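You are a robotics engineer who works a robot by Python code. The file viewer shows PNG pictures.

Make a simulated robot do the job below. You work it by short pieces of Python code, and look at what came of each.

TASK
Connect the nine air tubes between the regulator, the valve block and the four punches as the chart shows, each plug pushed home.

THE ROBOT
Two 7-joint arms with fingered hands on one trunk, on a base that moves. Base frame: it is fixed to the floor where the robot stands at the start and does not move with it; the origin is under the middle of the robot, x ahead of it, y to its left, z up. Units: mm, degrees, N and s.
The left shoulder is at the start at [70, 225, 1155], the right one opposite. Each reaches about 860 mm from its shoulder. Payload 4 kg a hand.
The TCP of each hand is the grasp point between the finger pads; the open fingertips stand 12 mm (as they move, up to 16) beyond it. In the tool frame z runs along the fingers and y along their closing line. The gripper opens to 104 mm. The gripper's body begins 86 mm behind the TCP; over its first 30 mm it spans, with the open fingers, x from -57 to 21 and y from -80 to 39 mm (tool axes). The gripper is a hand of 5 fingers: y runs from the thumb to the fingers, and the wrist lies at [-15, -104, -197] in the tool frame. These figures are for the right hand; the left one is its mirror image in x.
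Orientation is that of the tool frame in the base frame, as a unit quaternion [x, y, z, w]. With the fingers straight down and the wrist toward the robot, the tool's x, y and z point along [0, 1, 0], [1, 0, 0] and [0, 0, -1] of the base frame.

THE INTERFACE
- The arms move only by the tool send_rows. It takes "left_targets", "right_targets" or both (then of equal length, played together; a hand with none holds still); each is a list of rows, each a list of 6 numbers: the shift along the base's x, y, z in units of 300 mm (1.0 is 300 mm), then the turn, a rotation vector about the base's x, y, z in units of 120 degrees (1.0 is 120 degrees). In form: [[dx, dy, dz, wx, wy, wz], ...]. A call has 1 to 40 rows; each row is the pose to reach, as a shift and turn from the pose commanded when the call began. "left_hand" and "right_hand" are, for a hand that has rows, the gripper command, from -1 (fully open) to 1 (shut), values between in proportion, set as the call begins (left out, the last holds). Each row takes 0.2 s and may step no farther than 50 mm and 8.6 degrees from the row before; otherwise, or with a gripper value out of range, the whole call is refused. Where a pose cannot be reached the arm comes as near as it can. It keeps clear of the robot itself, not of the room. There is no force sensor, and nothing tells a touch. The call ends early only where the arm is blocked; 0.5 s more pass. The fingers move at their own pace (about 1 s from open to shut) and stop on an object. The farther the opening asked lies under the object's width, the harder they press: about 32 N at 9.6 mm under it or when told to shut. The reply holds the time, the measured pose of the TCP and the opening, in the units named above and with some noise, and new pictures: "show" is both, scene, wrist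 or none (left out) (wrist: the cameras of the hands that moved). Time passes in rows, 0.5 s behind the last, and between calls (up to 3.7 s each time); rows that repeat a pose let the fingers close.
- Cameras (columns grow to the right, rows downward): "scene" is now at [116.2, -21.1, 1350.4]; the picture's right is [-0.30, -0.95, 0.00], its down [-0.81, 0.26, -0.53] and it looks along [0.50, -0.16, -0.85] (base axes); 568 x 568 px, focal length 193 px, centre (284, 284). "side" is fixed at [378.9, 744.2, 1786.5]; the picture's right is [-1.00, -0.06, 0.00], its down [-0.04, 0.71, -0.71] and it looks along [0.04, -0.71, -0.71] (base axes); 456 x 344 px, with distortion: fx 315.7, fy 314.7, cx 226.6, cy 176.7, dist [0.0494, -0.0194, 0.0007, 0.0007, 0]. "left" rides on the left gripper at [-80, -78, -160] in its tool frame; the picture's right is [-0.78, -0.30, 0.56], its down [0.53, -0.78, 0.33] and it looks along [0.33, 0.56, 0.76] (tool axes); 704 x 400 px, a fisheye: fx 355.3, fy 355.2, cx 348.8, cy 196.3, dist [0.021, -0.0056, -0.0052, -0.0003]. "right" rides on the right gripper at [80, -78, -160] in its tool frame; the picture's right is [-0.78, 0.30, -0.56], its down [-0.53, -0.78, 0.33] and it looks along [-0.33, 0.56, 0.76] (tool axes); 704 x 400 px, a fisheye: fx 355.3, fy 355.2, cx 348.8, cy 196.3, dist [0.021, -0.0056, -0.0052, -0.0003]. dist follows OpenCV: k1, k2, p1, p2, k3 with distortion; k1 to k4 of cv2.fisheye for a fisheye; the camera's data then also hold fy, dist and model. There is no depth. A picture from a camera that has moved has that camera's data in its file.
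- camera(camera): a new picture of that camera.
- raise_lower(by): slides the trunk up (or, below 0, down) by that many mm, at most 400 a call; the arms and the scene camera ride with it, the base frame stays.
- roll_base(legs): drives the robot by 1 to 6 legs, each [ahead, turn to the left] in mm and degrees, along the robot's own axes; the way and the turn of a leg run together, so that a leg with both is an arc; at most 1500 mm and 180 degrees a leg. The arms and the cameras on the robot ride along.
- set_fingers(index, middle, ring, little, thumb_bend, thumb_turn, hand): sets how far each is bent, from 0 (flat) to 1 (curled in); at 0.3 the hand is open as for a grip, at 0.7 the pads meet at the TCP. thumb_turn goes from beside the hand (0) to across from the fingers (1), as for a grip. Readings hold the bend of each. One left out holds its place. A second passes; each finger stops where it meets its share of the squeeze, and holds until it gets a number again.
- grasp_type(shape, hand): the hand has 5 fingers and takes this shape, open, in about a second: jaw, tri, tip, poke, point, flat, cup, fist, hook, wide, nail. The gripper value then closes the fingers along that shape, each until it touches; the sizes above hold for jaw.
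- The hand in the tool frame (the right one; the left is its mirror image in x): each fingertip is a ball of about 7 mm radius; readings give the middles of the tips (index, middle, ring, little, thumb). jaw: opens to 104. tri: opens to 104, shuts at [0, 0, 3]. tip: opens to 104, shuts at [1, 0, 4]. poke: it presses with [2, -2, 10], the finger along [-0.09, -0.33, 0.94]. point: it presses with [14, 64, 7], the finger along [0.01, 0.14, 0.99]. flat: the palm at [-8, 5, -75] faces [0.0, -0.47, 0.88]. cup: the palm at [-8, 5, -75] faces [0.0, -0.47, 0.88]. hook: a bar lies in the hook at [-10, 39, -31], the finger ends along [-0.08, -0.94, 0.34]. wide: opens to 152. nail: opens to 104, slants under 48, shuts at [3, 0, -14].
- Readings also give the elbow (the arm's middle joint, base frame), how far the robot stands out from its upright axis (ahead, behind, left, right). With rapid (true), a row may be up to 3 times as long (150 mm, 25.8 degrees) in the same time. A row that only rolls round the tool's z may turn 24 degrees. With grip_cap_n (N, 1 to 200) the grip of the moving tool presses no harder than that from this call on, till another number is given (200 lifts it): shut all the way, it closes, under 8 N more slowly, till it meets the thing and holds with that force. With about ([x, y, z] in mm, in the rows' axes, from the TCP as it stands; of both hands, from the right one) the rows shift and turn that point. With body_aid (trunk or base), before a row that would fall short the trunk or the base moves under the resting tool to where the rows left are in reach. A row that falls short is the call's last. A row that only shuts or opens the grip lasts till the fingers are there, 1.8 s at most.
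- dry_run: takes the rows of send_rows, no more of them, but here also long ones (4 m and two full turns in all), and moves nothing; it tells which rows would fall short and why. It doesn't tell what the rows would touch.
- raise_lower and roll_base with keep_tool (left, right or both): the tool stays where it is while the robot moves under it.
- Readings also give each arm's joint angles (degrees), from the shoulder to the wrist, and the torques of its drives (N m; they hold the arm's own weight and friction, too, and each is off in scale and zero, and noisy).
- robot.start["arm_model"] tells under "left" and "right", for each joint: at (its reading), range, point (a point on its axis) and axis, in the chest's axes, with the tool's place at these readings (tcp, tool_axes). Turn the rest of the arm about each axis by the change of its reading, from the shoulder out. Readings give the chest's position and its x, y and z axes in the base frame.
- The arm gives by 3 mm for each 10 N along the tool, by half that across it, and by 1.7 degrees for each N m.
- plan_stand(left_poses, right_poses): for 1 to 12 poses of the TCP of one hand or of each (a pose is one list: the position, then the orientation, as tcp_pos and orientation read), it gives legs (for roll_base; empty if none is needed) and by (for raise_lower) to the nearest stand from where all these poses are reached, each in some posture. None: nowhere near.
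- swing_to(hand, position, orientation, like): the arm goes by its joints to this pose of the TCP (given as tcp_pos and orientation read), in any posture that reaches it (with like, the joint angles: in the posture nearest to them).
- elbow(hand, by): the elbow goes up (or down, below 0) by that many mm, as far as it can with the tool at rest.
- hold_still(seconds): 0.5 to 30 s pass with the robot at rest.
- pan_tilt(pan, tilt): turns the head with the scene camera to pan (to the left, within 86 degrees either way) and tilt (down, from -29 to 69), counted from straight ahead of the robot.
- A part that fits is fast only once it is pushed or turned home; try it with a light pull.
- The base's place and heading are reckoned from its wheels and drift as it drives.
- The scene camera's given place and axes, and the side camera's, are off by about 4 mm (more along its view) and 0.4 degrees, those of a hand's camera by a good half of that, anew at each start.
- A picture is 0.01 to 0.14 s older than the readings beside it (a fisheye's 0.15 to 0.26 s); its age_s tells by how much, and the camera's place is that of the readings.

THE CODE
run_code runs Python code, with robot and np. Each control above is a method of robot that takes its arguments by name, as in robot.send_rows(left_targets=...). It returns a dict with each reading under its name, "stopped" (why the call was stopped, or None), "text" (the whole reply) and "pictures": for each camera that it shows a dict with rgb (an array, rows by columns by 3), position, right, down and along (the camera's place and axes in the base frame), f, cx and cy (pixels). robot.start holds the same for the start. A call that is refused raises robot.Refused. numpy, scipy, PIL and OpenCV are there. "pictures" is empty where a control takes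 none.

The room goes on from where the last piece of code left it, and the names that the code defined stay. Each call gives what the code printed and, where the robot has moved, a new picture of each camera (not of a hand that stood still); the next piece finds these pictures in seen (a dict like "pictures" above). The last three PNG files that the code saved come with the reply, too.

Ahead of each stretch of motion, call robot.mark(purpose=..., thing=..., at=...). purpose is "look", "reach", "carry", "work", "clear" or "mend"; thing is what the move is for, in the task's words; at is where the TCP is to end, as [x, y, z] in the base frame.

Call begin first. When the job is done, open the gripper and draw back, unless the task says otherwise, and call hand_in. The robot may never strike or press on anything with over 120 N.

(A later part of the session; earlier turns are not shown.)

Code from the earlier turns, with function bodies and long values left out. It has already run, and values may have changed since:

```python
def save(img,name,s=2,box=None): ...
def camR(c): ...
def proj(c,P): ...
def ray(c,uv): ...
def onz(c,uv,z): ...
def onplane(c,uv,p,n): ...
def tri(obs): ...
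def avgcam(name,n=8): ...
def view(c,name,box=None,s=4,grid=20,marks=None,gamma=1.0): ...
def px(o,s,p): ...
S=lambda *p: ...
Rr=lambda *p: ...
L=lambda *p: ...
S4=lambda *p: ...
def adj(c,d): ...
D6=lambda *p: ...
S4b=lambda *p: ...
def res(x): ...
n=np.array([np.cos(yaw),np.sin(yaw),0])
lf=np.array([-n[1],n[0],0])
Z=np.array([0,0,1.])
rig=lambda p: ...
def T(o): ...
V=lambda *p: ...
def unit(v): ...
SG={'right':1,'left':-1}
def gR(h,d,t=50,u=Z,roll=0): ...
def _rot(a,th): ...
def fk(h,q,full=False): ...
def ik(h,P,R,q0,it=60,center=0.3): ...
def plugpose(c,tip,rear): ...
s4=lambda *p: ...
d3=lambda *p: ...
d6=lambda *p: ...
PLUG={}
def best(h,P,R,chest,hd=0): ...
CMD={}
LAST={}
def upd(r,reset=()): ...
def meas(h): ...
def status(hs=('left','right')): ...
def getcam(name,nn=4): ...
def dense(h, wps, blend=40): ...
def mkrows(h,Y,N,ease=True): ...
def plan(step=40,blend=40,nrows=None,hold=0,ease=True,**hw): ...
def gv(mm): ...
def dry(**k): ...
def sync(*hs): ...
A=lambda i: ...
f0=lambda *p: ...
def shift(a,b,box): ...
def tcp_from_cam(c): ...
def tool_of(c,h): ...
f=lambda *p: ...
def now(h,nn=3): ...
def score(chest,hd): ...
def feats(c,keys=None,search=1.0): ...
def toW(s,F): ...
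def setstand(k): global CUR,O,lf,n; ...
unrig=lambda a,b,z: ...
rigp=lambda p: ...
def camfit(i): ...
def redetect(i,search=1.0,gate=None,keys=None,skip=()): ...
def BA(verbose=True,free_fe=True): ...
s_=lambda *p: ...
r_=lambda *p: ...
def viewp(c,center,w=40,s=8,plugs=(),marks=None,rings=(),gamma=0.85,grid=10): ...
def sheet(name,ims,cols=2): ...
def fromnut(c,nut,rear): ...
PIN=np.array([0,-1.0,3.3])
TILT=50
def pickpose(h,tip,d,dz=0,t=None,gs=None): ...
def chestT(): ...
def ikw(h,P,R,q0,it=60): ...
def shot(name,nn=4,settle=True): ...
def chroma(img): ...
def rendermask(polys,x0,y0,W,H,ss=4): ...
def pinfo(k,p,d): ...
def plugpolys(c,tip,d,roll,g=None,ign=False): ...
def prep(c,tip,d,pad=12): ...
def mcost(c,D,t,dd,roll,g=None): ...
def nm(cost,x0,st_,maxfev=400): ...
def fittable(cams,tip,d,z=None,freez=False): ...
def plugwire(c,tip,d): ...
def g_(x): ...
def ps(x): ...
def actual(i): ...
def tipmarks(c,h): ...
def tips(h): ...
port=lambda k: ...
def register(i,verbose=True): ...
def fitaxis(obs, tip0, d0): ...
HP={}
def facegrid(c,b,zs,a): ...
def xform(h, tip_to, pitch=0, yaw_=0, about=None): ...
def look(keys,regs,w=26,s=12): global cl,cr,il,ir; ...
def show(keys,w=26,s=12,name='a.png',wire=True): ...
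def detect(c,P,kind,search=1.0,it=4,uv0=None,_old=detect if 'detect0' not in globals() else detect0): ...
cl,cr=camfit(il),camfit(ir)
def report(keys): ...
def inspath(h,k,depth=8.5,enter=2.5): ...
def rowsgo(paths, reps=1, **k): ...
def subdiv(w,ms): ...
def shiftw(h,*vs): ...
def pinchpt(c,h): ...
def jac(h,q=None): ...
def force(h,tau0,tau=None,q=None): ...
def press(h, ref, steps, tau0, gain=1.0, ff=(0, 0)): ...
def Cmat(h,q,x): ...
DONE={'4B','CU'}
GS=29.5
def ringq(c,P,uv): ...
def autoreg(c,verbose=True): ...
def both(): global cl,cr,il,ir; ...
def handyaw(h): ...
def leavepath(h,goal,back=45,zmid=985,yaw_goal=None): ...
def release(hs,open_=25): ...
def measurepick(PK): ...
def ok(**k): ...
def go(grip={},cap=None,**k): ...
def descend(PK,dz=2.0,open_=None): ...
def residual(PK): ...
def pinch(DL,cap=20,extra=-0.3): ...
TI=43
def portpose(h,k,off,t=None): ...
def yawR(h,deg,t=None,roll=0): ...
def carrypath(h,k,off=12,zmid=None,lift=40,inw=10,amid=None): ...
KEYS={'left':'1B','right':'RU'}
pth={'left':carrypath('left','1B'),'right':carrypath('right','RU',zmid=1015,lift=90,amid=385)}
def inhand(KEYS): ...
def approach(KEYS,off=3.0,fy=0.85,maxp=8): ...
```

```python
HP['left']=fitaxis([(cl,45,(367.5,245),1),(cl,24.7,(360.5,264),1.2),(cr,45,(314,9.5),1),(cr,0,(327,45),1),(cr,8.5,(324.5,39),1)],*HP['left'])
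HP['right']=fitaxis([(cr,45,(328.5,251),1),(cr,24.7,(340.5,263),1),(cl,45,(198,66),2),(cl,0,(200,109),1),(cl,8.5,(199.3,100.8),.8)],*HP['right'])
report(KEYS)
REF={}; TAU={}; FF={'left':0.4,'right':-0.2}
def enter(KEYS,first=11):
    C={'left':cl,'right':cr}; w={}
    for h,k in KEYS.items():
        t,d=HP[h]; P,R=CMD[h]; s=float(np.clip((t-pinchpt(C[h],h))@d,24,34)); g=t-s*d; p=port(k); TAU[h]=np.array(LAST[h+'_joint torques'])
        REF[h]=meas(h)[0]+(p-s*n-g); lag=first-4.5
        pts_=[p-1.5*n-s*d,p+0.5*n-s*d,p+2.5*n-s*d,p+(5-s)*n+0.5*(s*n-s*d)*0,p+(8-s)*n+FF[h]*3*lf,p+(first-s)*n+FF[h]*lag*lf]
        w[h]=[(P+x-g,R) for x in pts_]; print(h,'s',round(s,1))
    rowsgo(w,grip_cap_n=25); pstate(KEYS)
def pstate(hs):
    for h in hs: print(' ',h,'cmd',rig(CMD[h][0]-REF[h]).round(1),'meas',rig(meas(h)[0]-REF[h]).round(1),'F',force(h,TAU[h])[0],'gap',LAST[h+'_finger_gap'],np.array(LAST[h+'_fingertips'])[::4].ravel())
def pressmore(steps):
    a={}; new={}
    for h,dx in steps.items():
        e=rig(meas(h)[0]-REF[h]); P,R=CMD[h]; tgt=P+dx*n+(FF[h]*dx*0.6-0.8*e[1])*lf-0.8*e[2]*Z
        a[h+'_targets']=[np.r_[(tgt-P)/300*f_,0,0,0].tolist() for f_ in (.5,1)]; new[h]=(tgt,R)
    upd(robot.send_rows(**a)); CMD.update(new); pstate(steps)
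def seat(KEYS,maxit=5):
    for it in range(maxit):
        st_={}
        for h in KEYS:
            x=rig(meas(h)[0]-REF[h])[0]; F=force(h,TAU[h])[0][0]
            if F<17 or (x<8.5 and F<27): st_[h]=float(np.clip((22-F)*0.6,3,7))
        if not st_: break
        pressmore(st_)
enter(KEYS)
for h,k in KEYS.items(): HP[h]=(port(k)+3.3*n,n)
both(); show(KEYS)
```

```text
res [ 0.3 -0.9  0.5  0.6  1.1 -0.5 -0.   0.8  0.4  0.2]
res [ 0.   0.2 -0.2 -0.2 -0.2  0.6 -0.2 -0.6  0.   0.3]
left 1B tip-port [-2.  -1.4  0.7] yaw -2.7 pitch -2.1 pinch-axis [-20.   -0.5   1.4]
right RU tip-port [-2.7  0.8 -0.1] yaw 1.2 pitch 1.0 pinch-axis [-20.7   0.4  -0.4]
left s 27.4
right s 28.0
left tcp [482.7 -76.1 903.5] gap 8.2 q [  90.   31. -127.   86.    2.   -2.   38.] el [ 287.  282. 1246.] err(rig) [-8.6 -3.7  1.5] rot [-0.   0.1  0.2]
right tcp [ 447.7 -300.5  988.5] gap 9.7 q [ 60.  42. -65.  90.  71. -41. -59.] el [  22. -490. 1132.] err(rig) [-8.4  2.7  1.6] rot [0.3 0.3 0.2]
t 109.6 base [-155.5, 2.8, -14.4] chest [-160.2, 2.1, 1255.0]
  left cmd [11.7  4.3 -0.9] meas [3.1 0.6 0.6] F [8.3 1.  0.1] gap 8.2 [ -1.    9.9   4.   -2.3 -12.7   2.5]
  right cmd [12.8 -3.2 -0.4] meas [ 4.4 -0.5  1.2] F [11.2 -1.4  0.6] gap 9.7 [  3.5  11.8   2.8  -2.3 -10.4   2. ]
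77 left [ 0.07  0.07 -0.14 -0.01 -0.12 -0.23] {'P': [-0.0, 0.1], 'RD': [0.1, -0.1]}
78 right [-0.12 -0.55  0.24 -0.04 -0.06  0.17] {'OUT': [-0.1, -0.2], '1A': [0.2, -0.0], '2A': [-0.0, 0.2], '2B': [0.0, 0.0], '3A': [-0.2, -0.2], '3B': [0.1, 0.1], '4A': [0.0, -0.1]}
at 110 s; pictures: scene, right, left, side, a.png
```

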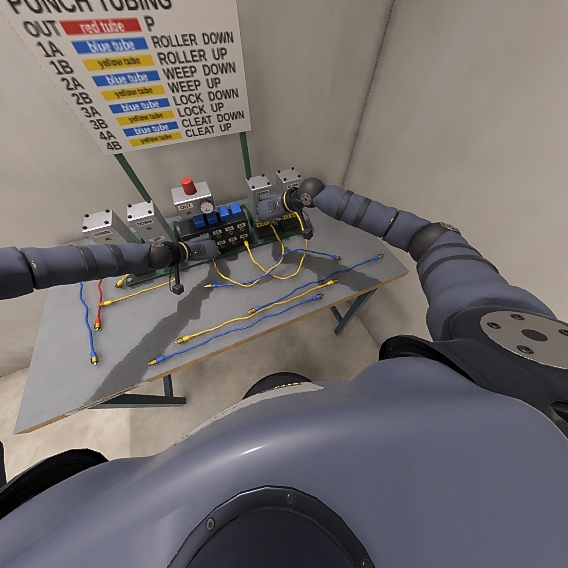

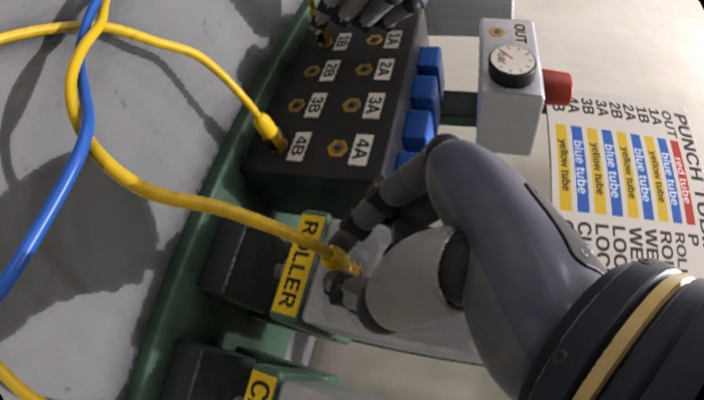

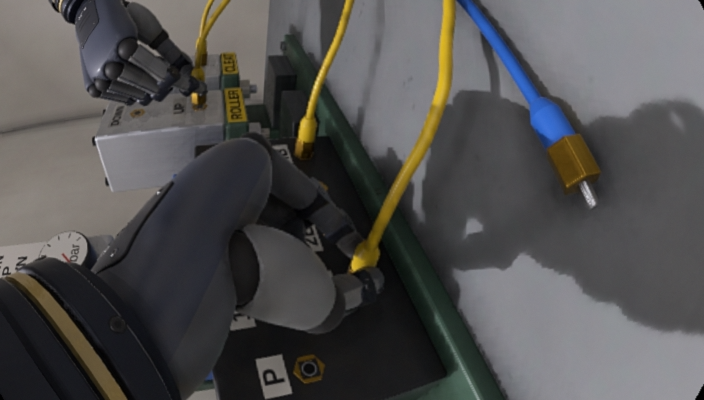

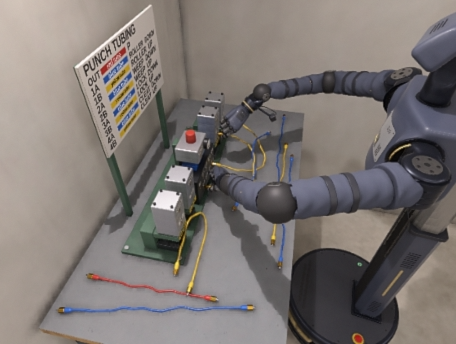

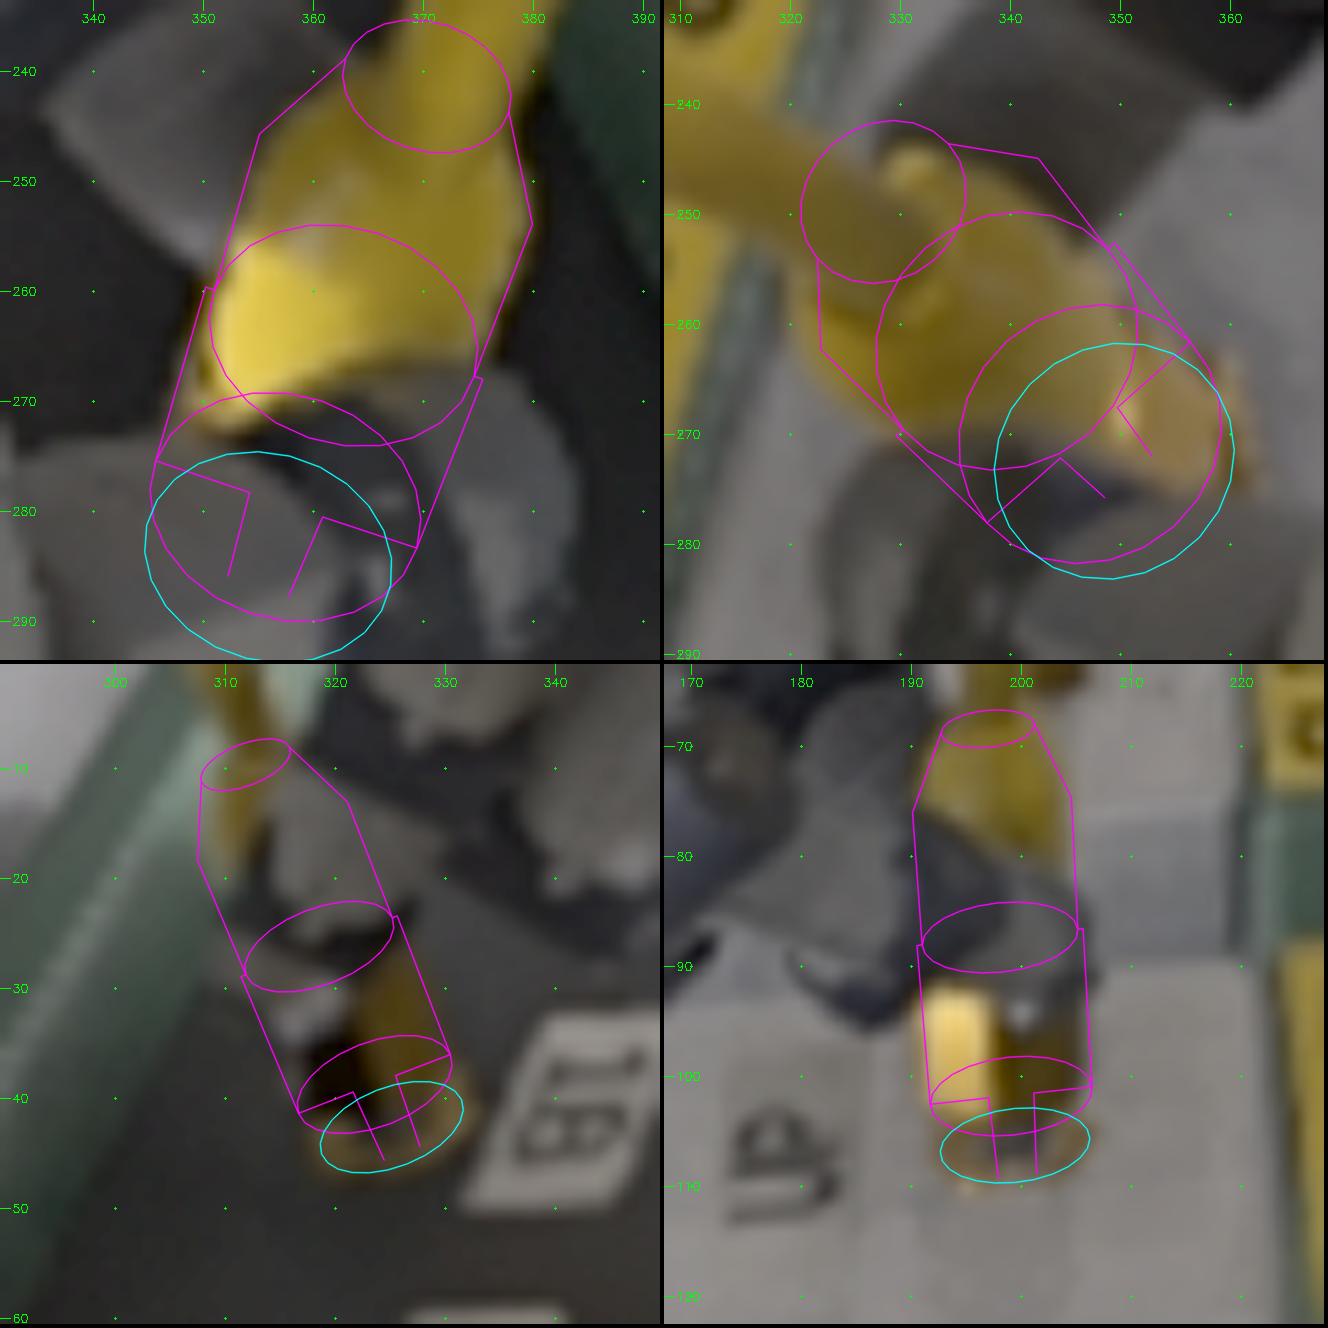

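```python
REF['right']+=0.8*lf
seat(KEYS)
for h,k in KEYS.items(): HP[h]=(port(k)+8.5*n,n)
both(); show(KEYS)
```

```text
left cmd [18.7  5.5 -1.4] meas [8.3 1.7 1.5] F [12.3  0.4 -1.3] gap 9.5 [ -1.9  10.5   3.6  -3.  -12.4   2.9]
  right cmd [19.3 -3.7 -1.4] meas [ 8.1  0.7 -0.5] F [15.1 -2.6  1.1] gap 8.7 [  1.7  11.    4.5  -2.6 -10.7   1.6]
  left cmd [24.5  5.5 -2.6] meas [10.6  0.5  1. ] F [15.3  1.8 -0.6] gap 10.2 [ -1.   10.4   3.1  -5.6 -10.5   2.3]
  right cmd [23.4 -4.7 -1. ] meas [ 8.4  0.8 -0.1] F [17.7 -4.9  4.1] gap 9.1 [  0.9  10.8   3.4  -3.5 -11.3   2.9]
  left cmd [28.5  6.1 -3.5] meas [11.   0.6  1.1] F [20.9  2.6 -2.7] gap 10.1 [ -0.9  10.2   4.   -4.3 -10.5   1.8]
  right cmd [26.4 -5.7 -0.9] meas [10.1  1.2  0.6] F [24.5 -4.7  2.4] gap 8.7 [  0.9  10.8   3.4  -2.5 -10.8   2.5]
79 left [-1.09  1.73 -0.47  0.17 -0.01 -0.23] {'P': [-0.1, 0.1], 'RD': [0.1, -0.0]}
80 right [ 0.44 -0.36  0.44 -0.05 -0.06  0.11] {'OUT': [-0.1, -0.1], '2A': [0.0, 0.1], '2B': [-0.0, -0.0], '3A': [-0.1, 0.0], '3B': [0.1, -0.1], '4A': [0.1, 0.0]}
at 112 s; pictures: scene, right, left, side, a.png
```

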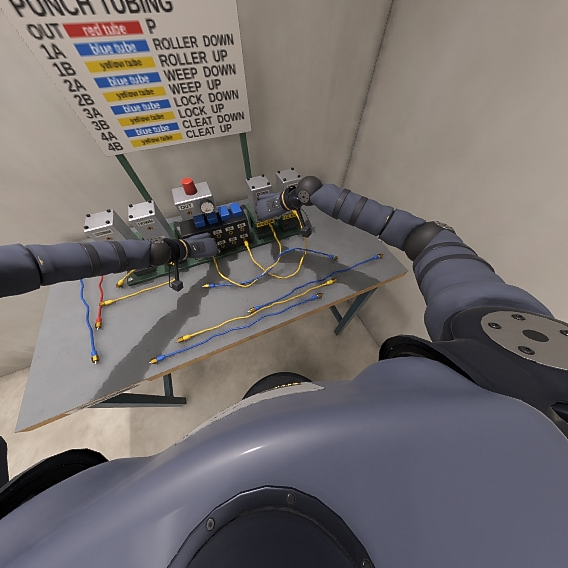

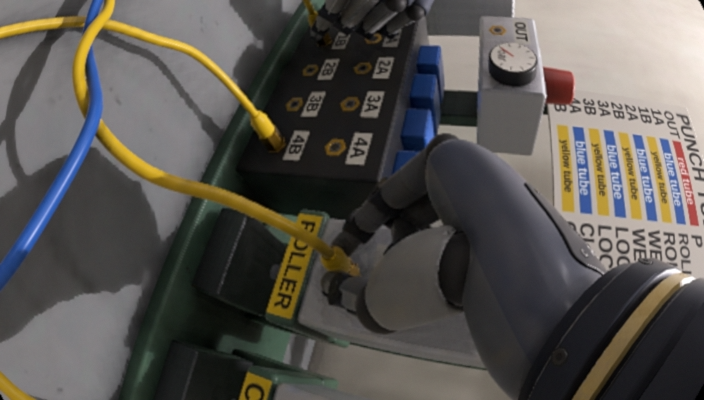

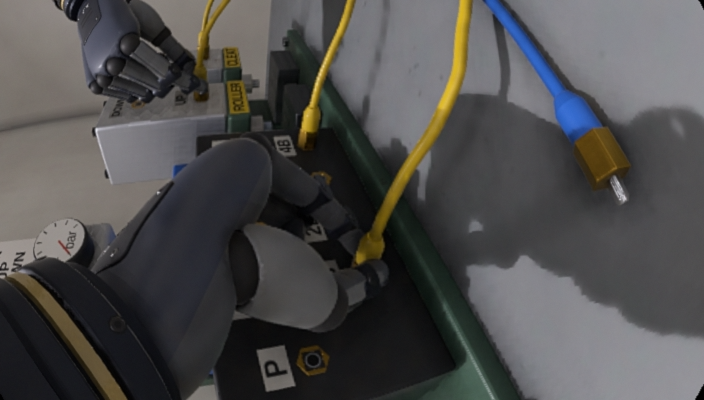

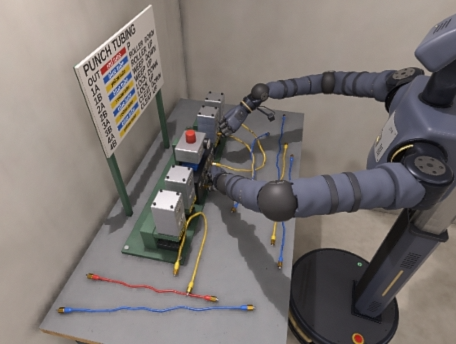

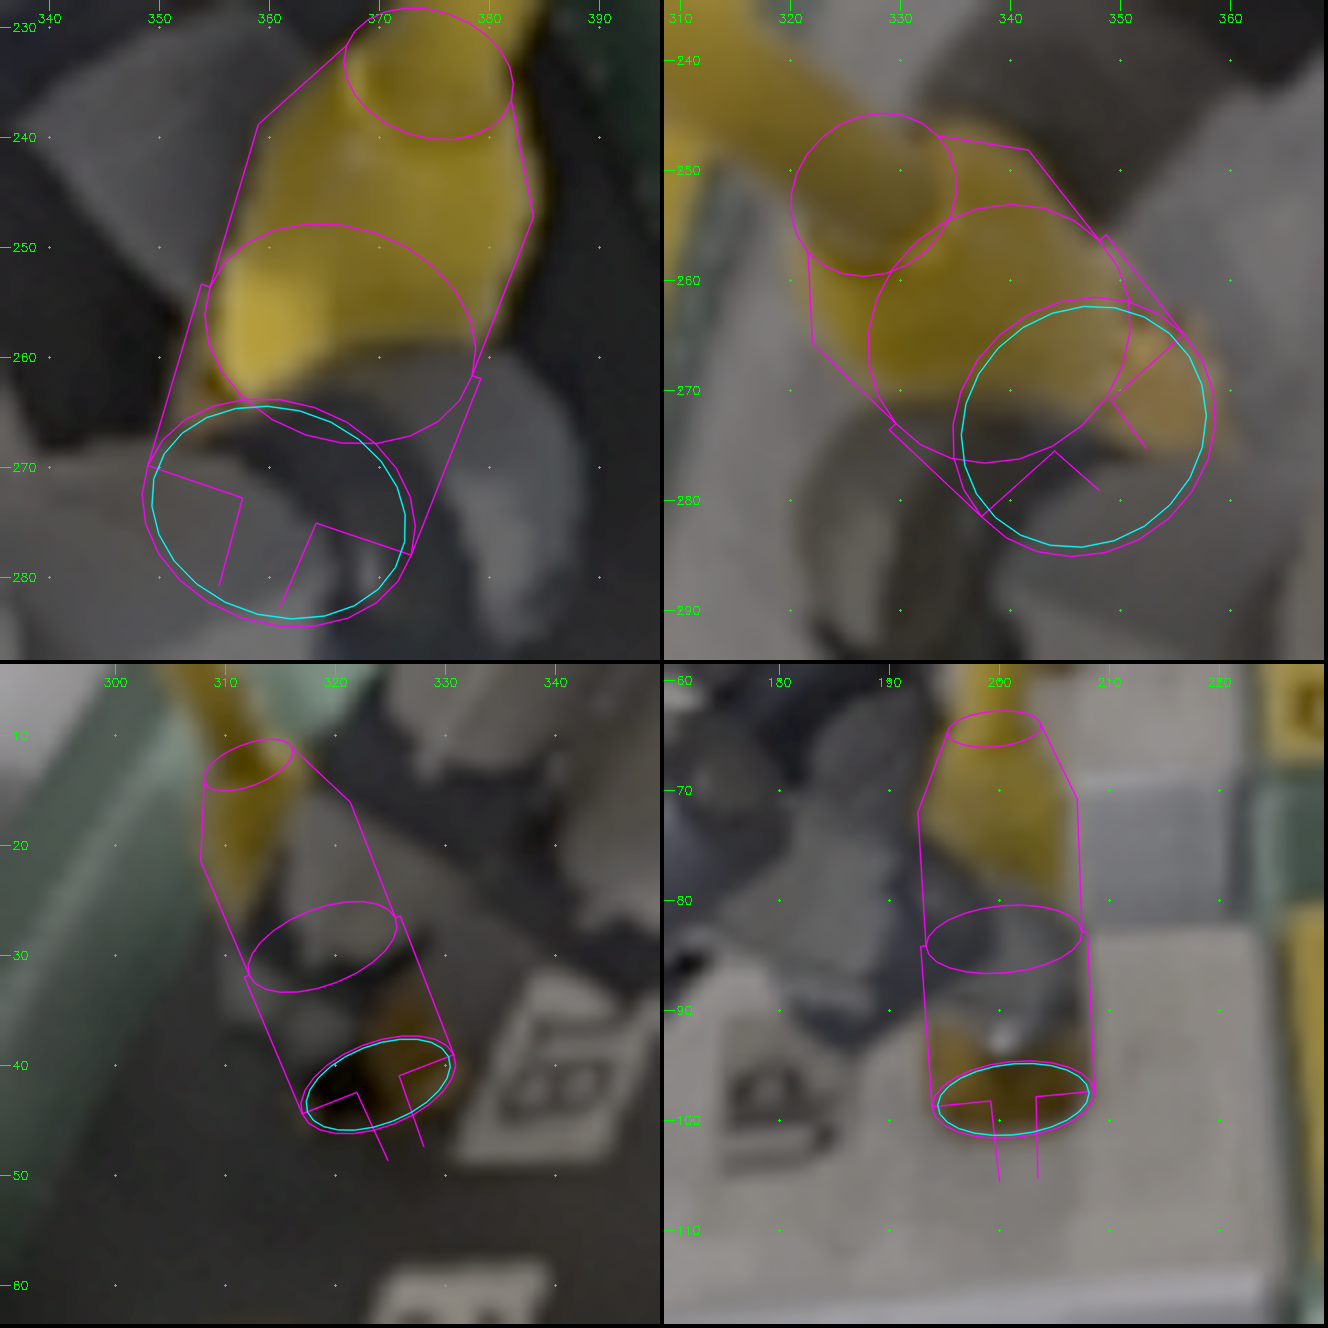

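```python
def pulltest(KEYS,pull=8):
    w={}
    for h in KEYS:
        P,R=CMD[h]; b=REF[h]+8.5*n; w[h]=subdiv([(P,R),(b,R),(b-pull*n-0.3*FF[h]*pull*lf,R)],(3,2))[1:]
    rowsgo(w); pstate(KEYS)
    return all(rig(meas(h)[0]-REF[h])[0]>4.5 and force(h,TAU[h])[0][0]<-2.5 for h in KEYS)
def letgo(KEYS,open_=24):
    w={h:[(REF[h]+8*n,CMD[h][1])]*3 for h in KEYS}; rowsgo(w,**{h+'_hand':gv(open_) for h in KEYS})
    for k in KEYS.values(): DONE.add(k)
held=pulltest(KEYS); print(held)
if held:
    robot.mark(purpose='clear',thing='yellow tube in 1B and ROLLER UP',at=(meas('right')[0]-45*CMD['right'][1][:,2]).tolist())
    letgo(KEYS)
both(); show(KEYS)
```

```text
left tcp [486.2 -79.  903.6] gap 7.4 q [  91.   31. -127.   87.    2.   -4.   38.] el [ 290.  280. 1249.] err(rig) [ 6.5 -0.8  0.7] rot [ 0.2 -0.5  0.7]
right tcp [ 448.9 -297.   985.9] gap 7.2 q [ 60.  43. -66.  92.  69. -40. -56.] el [  19. -497. 1135.] err(rig) [ 4.6  1.8 -1.4] rot [ 0.  -0.2 -0.2]
t 113.7 base [-155.1, 2.7, -14.4] chest [-153.1, 2.1, 1253.7]
  left cmd [ 0.5 -1.   0. ] meas [ 7.  -1.7  0.7] F [-8.2 -0.9  0.8] gap 7.4 [ -0.9  10.2   4.   -2.6 -11.7   2.9]
  right cmd [0.5 0.5 0. ] meas [ 5.1  2.3 -1.4] F [-6.1  1.6 -1.3] gap 7.2 [  1.   10.7   3.6  -3.5 -11.    3.4]
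True
left tcp [485.  -80.2 905.6] gap 23.7 q [  91.   31. -127.   86.    2.   -3.   38.] el [ 289.  278. 1245.] err(rig) [-2.  -3.1  2.7] rot [ 0.1 -0.1  0.4]
right tcp [ 449.5 -296.1  988.4] gap 22.3 q [ 61.  42. -66.  91.  70. -40. -57.] el [  22. -492. 1136.] err(rig) [-2.5  3.3  1.1] rot [0.2 0.  0. ]
t 114.8 base [-155.4, 2.7, -14.4] chest [-155.5, 1.4, 1254.9]
81 left [-0.   -0.21 -0.23 -0.07 -0.05 -0.21] {'P': [-0.0, 0.0], 'RD': [0.1, -0.1]}
82 right [ 0.18  0.09  0.14  0.03 -0.18  0.04] {'OUT': [-0.0, -0.1], '1A': [0.1, 0.1], '2A': [-0.1, 0.1], '2B': [0.0, -0.1], '3A': [-0.0, -0.1], '3B': [0.2, 0.1], '4A': [-0.1, 0.0]}
at 115 s; pictures: scene, right, left, side, a.png
```

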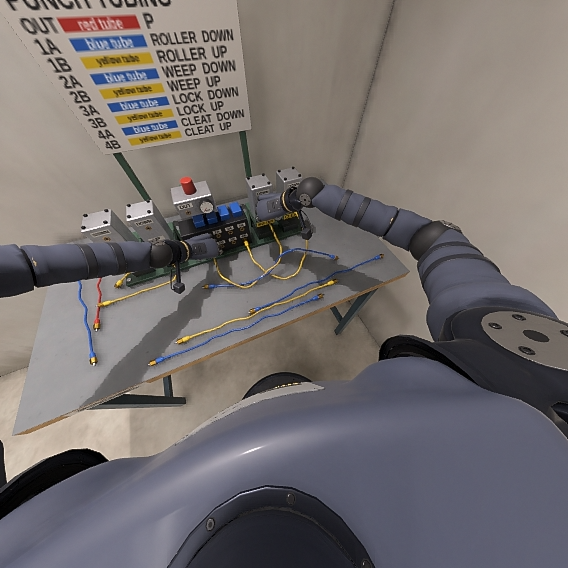

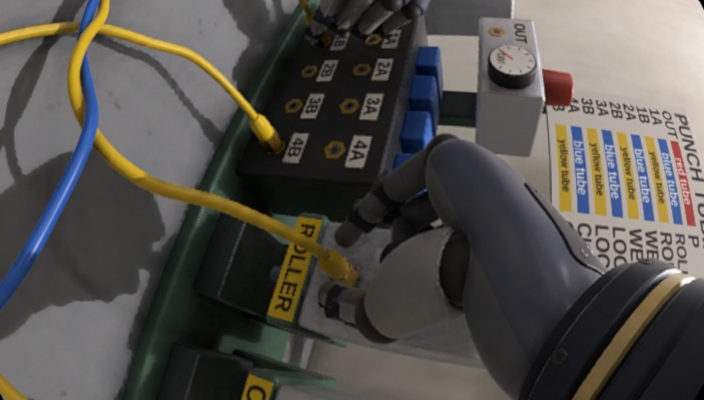

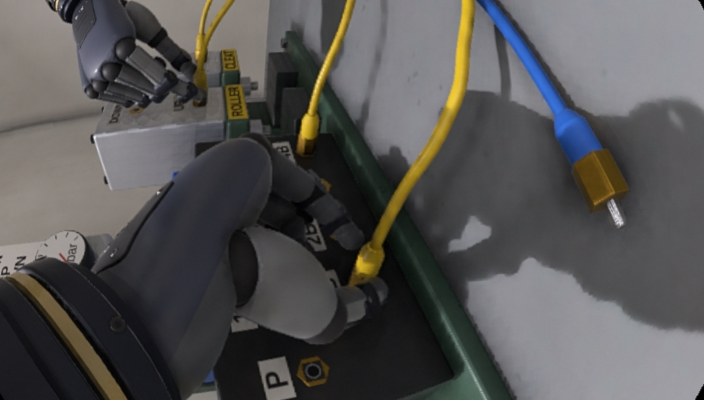

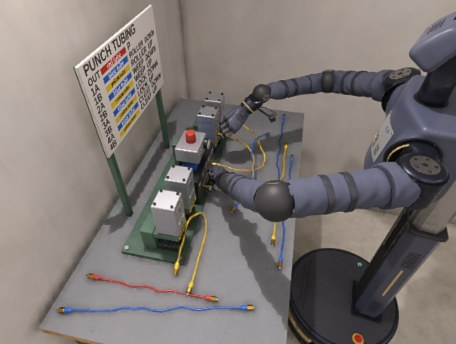

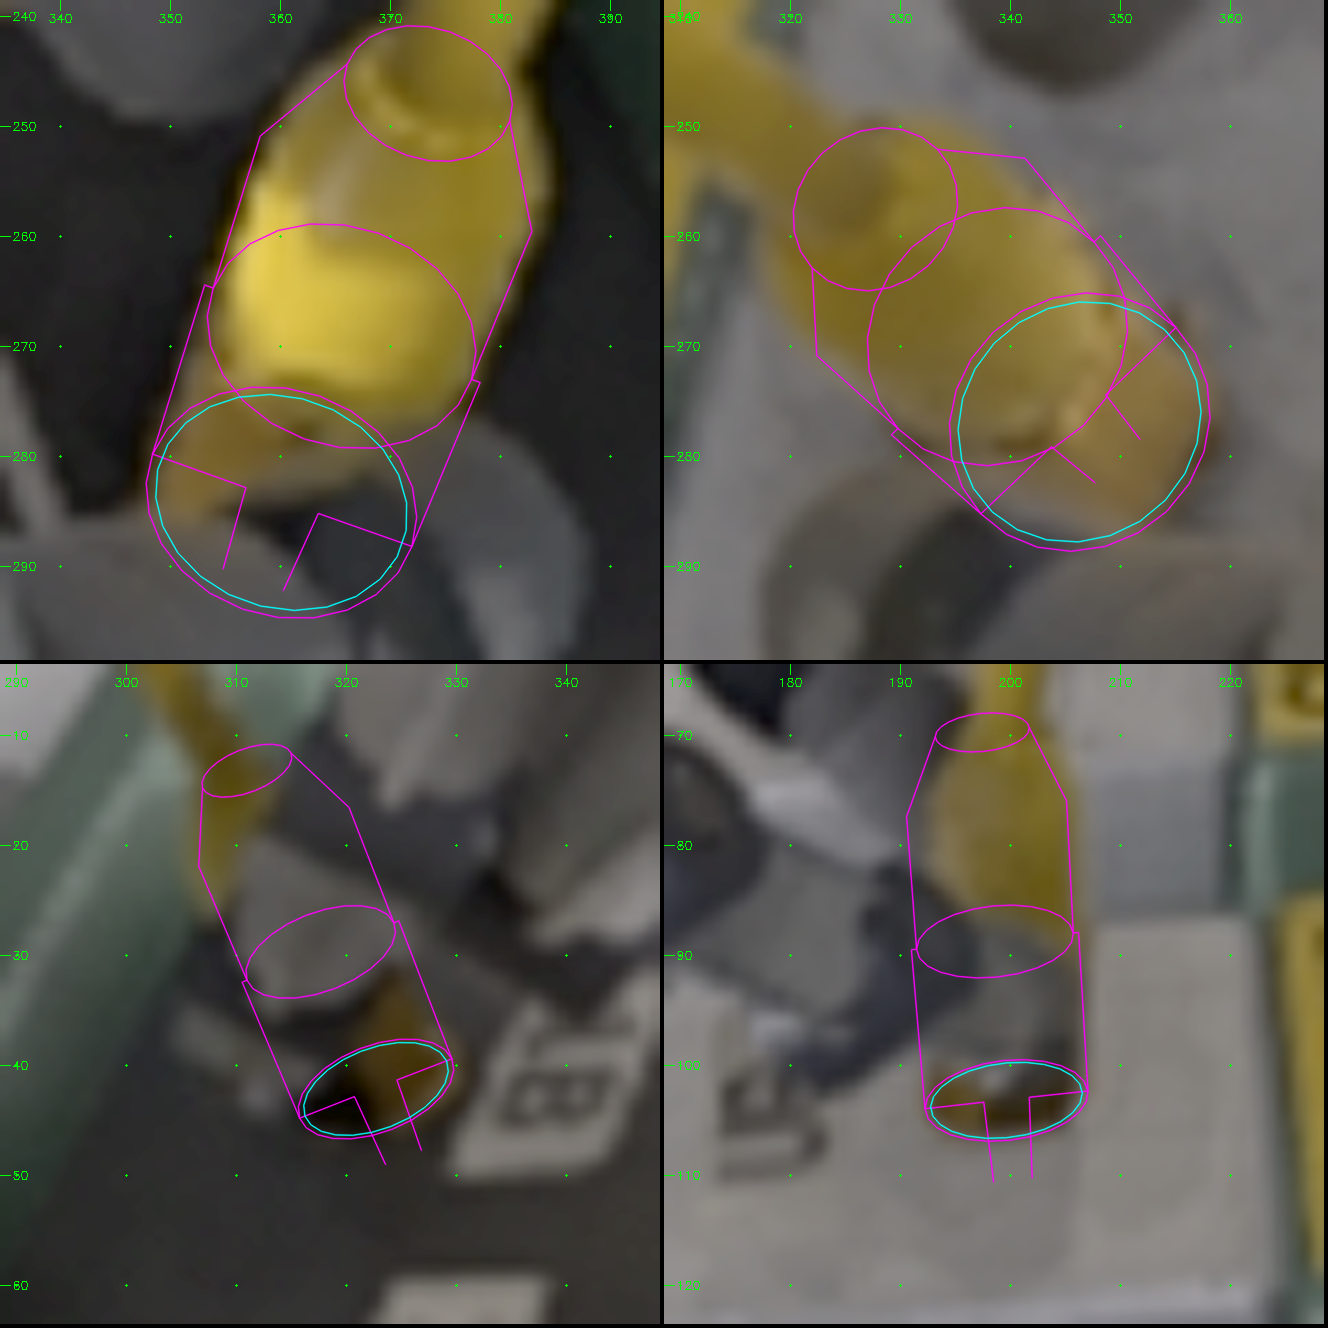

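```python
import inspect
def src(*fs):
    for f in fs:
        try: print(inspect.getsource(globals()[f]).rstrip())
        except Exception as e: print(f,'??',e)
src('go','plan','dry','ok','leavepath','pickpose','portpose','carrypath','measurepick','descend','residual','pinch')
```

```text
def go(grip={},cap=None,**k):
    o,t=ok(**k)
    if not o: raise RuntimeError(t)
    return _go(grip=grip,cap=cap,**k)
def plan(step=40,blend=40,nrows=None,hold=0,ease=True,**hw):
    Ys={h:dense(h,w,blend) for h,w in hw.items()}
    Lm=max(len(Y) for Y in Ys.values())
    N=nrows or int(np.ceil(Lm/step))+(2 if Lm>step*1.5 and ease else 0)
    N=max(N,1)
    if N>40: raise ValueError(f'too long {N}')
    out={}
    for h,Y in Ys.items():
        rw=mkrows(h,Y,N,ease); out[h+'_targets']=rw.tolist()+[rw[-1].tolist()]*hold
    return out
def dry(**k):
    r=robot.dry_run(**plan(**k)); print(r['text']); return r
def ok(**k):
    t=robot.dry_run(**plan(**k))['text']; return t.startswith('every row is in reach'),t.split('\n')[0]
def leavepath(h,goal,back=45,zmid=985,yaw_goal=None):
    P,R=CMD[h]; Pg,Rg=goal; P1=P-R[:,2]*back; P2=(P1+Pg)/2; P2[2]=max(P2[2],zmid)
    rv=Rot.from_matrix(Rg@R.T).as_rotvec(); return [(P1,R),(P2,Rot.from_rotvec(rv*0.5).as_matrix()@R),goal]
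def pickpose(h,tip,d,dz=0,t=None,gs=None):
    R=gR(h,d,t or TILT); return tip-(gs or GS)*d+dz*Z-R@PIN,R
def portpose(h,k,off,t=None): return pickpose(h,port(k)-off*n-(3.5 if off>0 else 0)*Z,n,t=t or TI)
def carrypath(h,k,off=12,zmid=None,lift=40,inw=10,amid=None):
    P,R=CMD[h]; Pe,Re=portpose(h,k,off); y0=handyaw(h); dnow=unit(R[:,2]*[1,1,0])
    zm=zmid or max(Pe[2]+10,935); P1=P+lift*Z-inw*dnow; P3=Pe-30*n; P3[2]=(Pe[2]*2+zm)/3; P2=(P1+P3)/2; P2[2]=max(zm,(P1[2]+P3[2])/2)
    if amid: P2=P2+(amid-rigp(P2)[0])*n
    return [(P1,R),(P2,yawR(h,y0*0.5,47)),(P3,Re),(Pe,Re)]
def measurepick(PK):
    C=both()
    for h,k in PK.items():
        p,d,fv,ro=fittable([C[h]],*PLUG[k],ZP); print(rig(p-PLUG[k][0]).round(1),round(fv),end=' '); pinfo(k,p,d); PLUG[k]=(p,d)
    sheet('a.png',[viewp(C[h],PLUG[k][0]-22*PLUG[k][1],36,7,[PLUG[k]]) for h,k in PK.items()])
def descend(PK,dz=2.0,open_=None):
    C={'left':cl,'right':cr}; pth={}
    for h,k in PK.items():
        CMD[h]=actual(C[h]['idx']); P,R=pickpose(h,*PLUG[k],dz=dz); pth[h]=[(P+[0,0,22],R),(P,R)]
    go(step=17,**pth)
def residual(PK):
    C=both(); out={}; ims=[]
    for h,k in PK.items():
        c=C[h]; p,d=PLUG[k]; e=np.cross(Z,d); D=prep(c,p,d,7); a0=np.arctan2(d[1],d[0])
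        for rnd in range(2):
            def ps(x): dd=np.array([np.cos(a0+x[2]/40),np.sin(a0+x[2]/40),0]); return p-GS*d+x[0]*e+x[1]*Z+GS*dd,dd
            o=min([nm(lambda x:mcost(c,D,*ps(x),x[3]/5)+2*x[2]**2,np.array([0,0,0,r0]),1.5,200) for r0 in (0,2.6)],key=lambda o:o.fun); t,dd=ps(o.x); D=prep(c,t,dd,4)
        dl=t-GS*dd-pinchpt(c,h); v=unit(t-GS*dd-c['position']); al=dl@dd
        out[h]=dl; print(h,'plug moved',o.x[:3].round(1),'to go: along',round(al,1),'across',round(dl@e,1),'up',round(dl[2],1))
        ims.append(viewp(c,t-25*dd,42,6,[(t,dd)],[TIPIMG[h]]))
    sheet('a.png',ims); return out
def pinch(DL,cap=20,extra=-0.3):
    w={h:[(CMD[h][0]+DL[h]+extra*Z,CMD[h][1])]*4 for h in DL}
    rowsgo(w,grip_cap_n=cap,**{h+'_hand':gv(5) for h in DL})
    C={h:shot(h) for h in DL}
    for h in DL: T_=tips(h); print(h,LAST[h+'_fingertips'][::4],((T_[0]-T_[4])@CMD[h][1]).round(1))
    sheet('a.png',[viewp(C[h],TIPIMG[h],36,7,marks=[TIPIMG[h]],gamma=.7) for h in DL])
at 115 s; pictures: none, as the robot has not moved
```

```python
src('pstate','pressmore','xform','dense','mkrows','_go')
cs=shot('scene'); cd=shot('side')
view(cs,'a.png',(60,80,520,440),s=3,grid=40)
view(cd,'b.png',None,s=3,grid=40)
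print(TILT,TI,GS,PIN,SG)
```

```text
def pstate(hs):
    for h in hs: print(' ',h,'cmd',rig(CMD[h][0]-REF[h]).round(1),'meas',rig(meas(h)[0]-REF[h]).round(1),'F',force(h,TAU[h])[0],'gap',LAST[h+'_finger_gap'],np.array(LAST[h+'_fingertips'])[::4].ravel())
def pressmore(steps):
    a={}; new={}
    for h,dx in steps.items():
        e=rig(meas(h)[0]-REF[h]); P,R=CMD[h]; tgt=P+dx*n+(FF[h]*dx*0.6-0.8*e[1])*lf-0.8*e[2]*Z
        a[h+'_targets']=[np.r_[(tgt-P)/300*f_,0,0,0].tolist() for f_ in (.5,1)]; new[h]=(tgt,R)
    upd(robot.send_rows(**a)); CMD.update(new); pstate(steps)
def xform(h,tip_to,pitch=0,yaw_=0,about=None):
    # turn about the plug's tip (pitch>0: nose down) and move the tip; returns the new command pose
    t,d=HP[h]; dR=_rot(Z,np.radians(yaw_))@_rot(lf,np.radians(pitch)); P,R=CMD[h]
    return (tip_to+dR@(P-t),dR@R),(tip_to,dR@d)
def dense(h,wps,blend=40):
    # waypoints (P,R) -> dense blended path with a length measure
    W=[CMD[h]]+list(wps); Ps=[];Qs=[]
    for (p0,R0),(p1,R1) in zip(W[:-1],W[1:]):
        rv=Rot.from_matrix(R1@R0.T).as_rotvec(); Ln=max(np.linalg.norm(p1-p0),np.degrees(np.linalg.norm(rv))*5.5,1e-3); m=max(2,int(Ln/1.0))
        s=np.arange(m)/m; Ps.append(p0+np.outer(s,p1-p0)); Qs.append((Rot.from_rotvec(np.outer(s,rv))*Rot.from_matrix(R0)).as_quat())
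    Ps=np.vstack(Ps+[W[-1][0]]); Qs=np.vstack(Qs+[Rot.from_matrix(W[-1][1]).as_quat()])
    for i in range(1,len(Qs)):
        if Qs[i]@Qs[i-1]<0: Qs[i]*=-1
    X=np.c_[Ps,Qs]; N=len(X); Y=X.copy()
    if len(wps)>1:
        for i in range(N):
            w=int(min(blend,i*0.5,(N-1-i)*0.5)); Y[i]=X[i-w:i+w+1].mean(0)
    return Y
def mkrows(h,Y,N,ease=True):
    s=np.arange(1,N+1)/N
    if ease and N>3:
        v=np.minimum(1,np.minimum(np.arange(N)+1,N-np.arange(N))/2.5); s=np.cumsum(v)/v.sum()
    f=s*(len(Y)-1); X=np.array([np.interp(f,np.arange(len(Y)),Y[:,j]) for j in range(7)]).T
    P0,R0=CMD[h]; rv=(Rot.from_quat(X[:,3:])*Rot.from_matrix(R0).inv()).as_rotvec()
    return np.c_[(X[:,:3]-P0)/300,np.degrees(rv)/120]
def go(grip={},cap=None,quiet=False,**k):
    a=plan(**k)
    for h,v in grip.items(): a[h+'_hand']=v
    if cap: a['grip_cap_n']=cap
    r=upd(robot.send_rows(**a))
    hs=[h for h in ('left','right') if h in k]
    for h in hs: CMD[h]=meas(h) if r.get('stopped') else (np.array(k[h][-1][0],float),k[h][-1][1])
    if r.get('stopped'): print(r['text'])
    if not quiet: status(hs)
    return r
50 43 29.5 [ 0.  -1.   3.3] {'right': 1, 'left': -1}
at 115 s; pictures: a.png, b.png
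```

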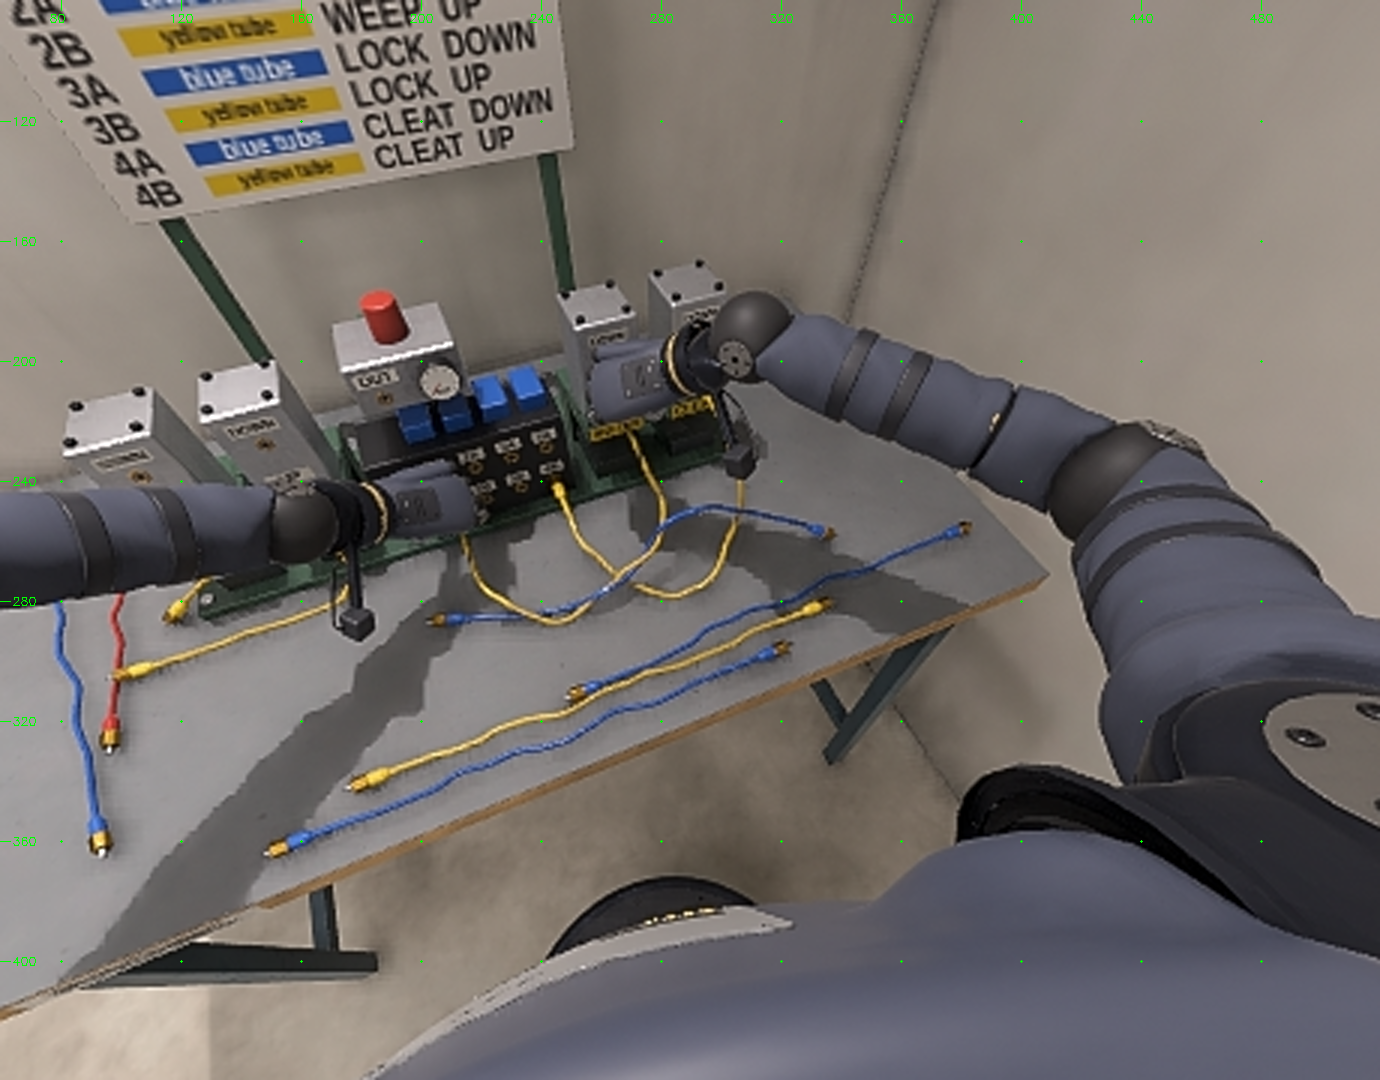

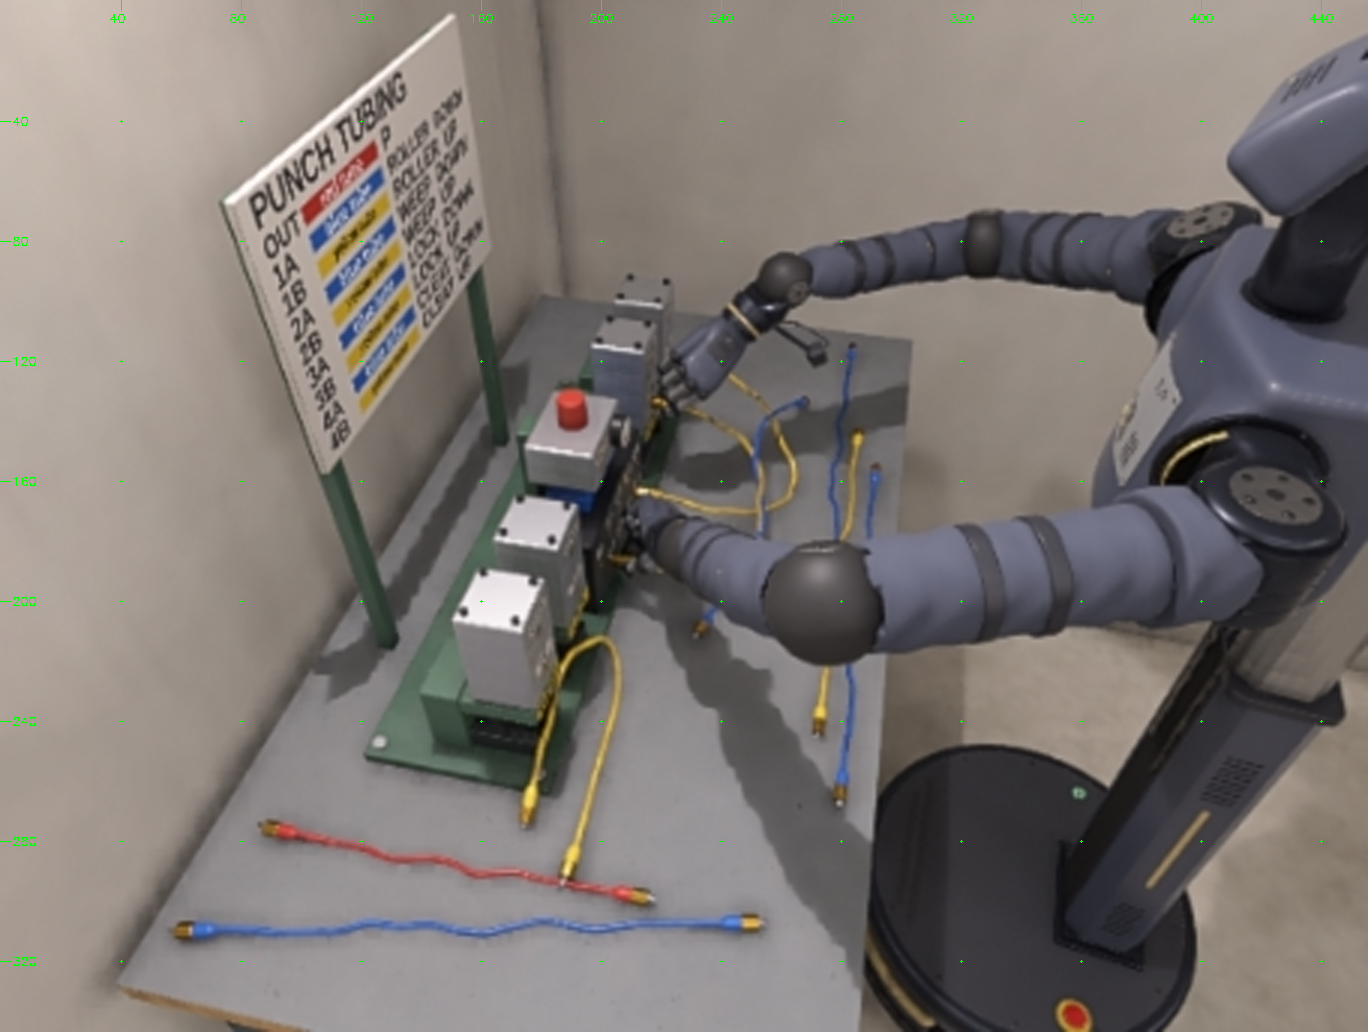

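```python
PK={'left':'y3L','right':'y3R'}
for k in PK.values(): pinfo(k,*PLUG[k])
im=view(cs,'a.png',(140,220,400,380),s=5,grid=20,marks=[proj(cs,PLUG[k][0])[0] for k in ['y3L','y3R','b3L','b3R','b2L','b2R']])
pth={h:leavepath(h,pickpose(h,*PLUG[k],dz=70),back=45,zmid=1000) for h,k in PK.items()}
for h in pth: print(h,[rigp(p).round() for p,R in pth[h]],ok(step=36,**{h:pth[h]}))
print(robot.dry_run(**plan(step=36,**pth))['text'])
```

```text
y3L [228.8 185.9 859. ] yaw 85.6 pitch 0.0
y3R [ 227.9 -392.8  857. ] yaw -90.2 pitch 0.0
left [array([466.,   3., 936.]), array([ 347.,   78., 1000.]), array([227., 154., 931.])] (True, 'every row is in reach')
right [array([ 465., -222., 1021.]), array([ 347., -291., 1000.]), array([ 229., -361.,  929.])] (True, 'every row is in reach')
every row is in reach
left fingertips at the last pose, as now bent (base frame): [[264.0, 114.0, 930.0], [233.0, 82.0, 973.0], [233.0, 89.0, 990.0], [231.0, 91.0, 1003.0], [225.0, 122.0, 930.0]]
right fingertips at the last pose, as now bent (base frame): [[185.0, -395.0, 927.0], [168.0, -355.0, 970.0], [165.0, -359.0, 988.0], [164.0, -363.0, 1000.0], [148.0, -389.0, 929.0]]
at 115 s; pictures: scene, side, a.png
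```

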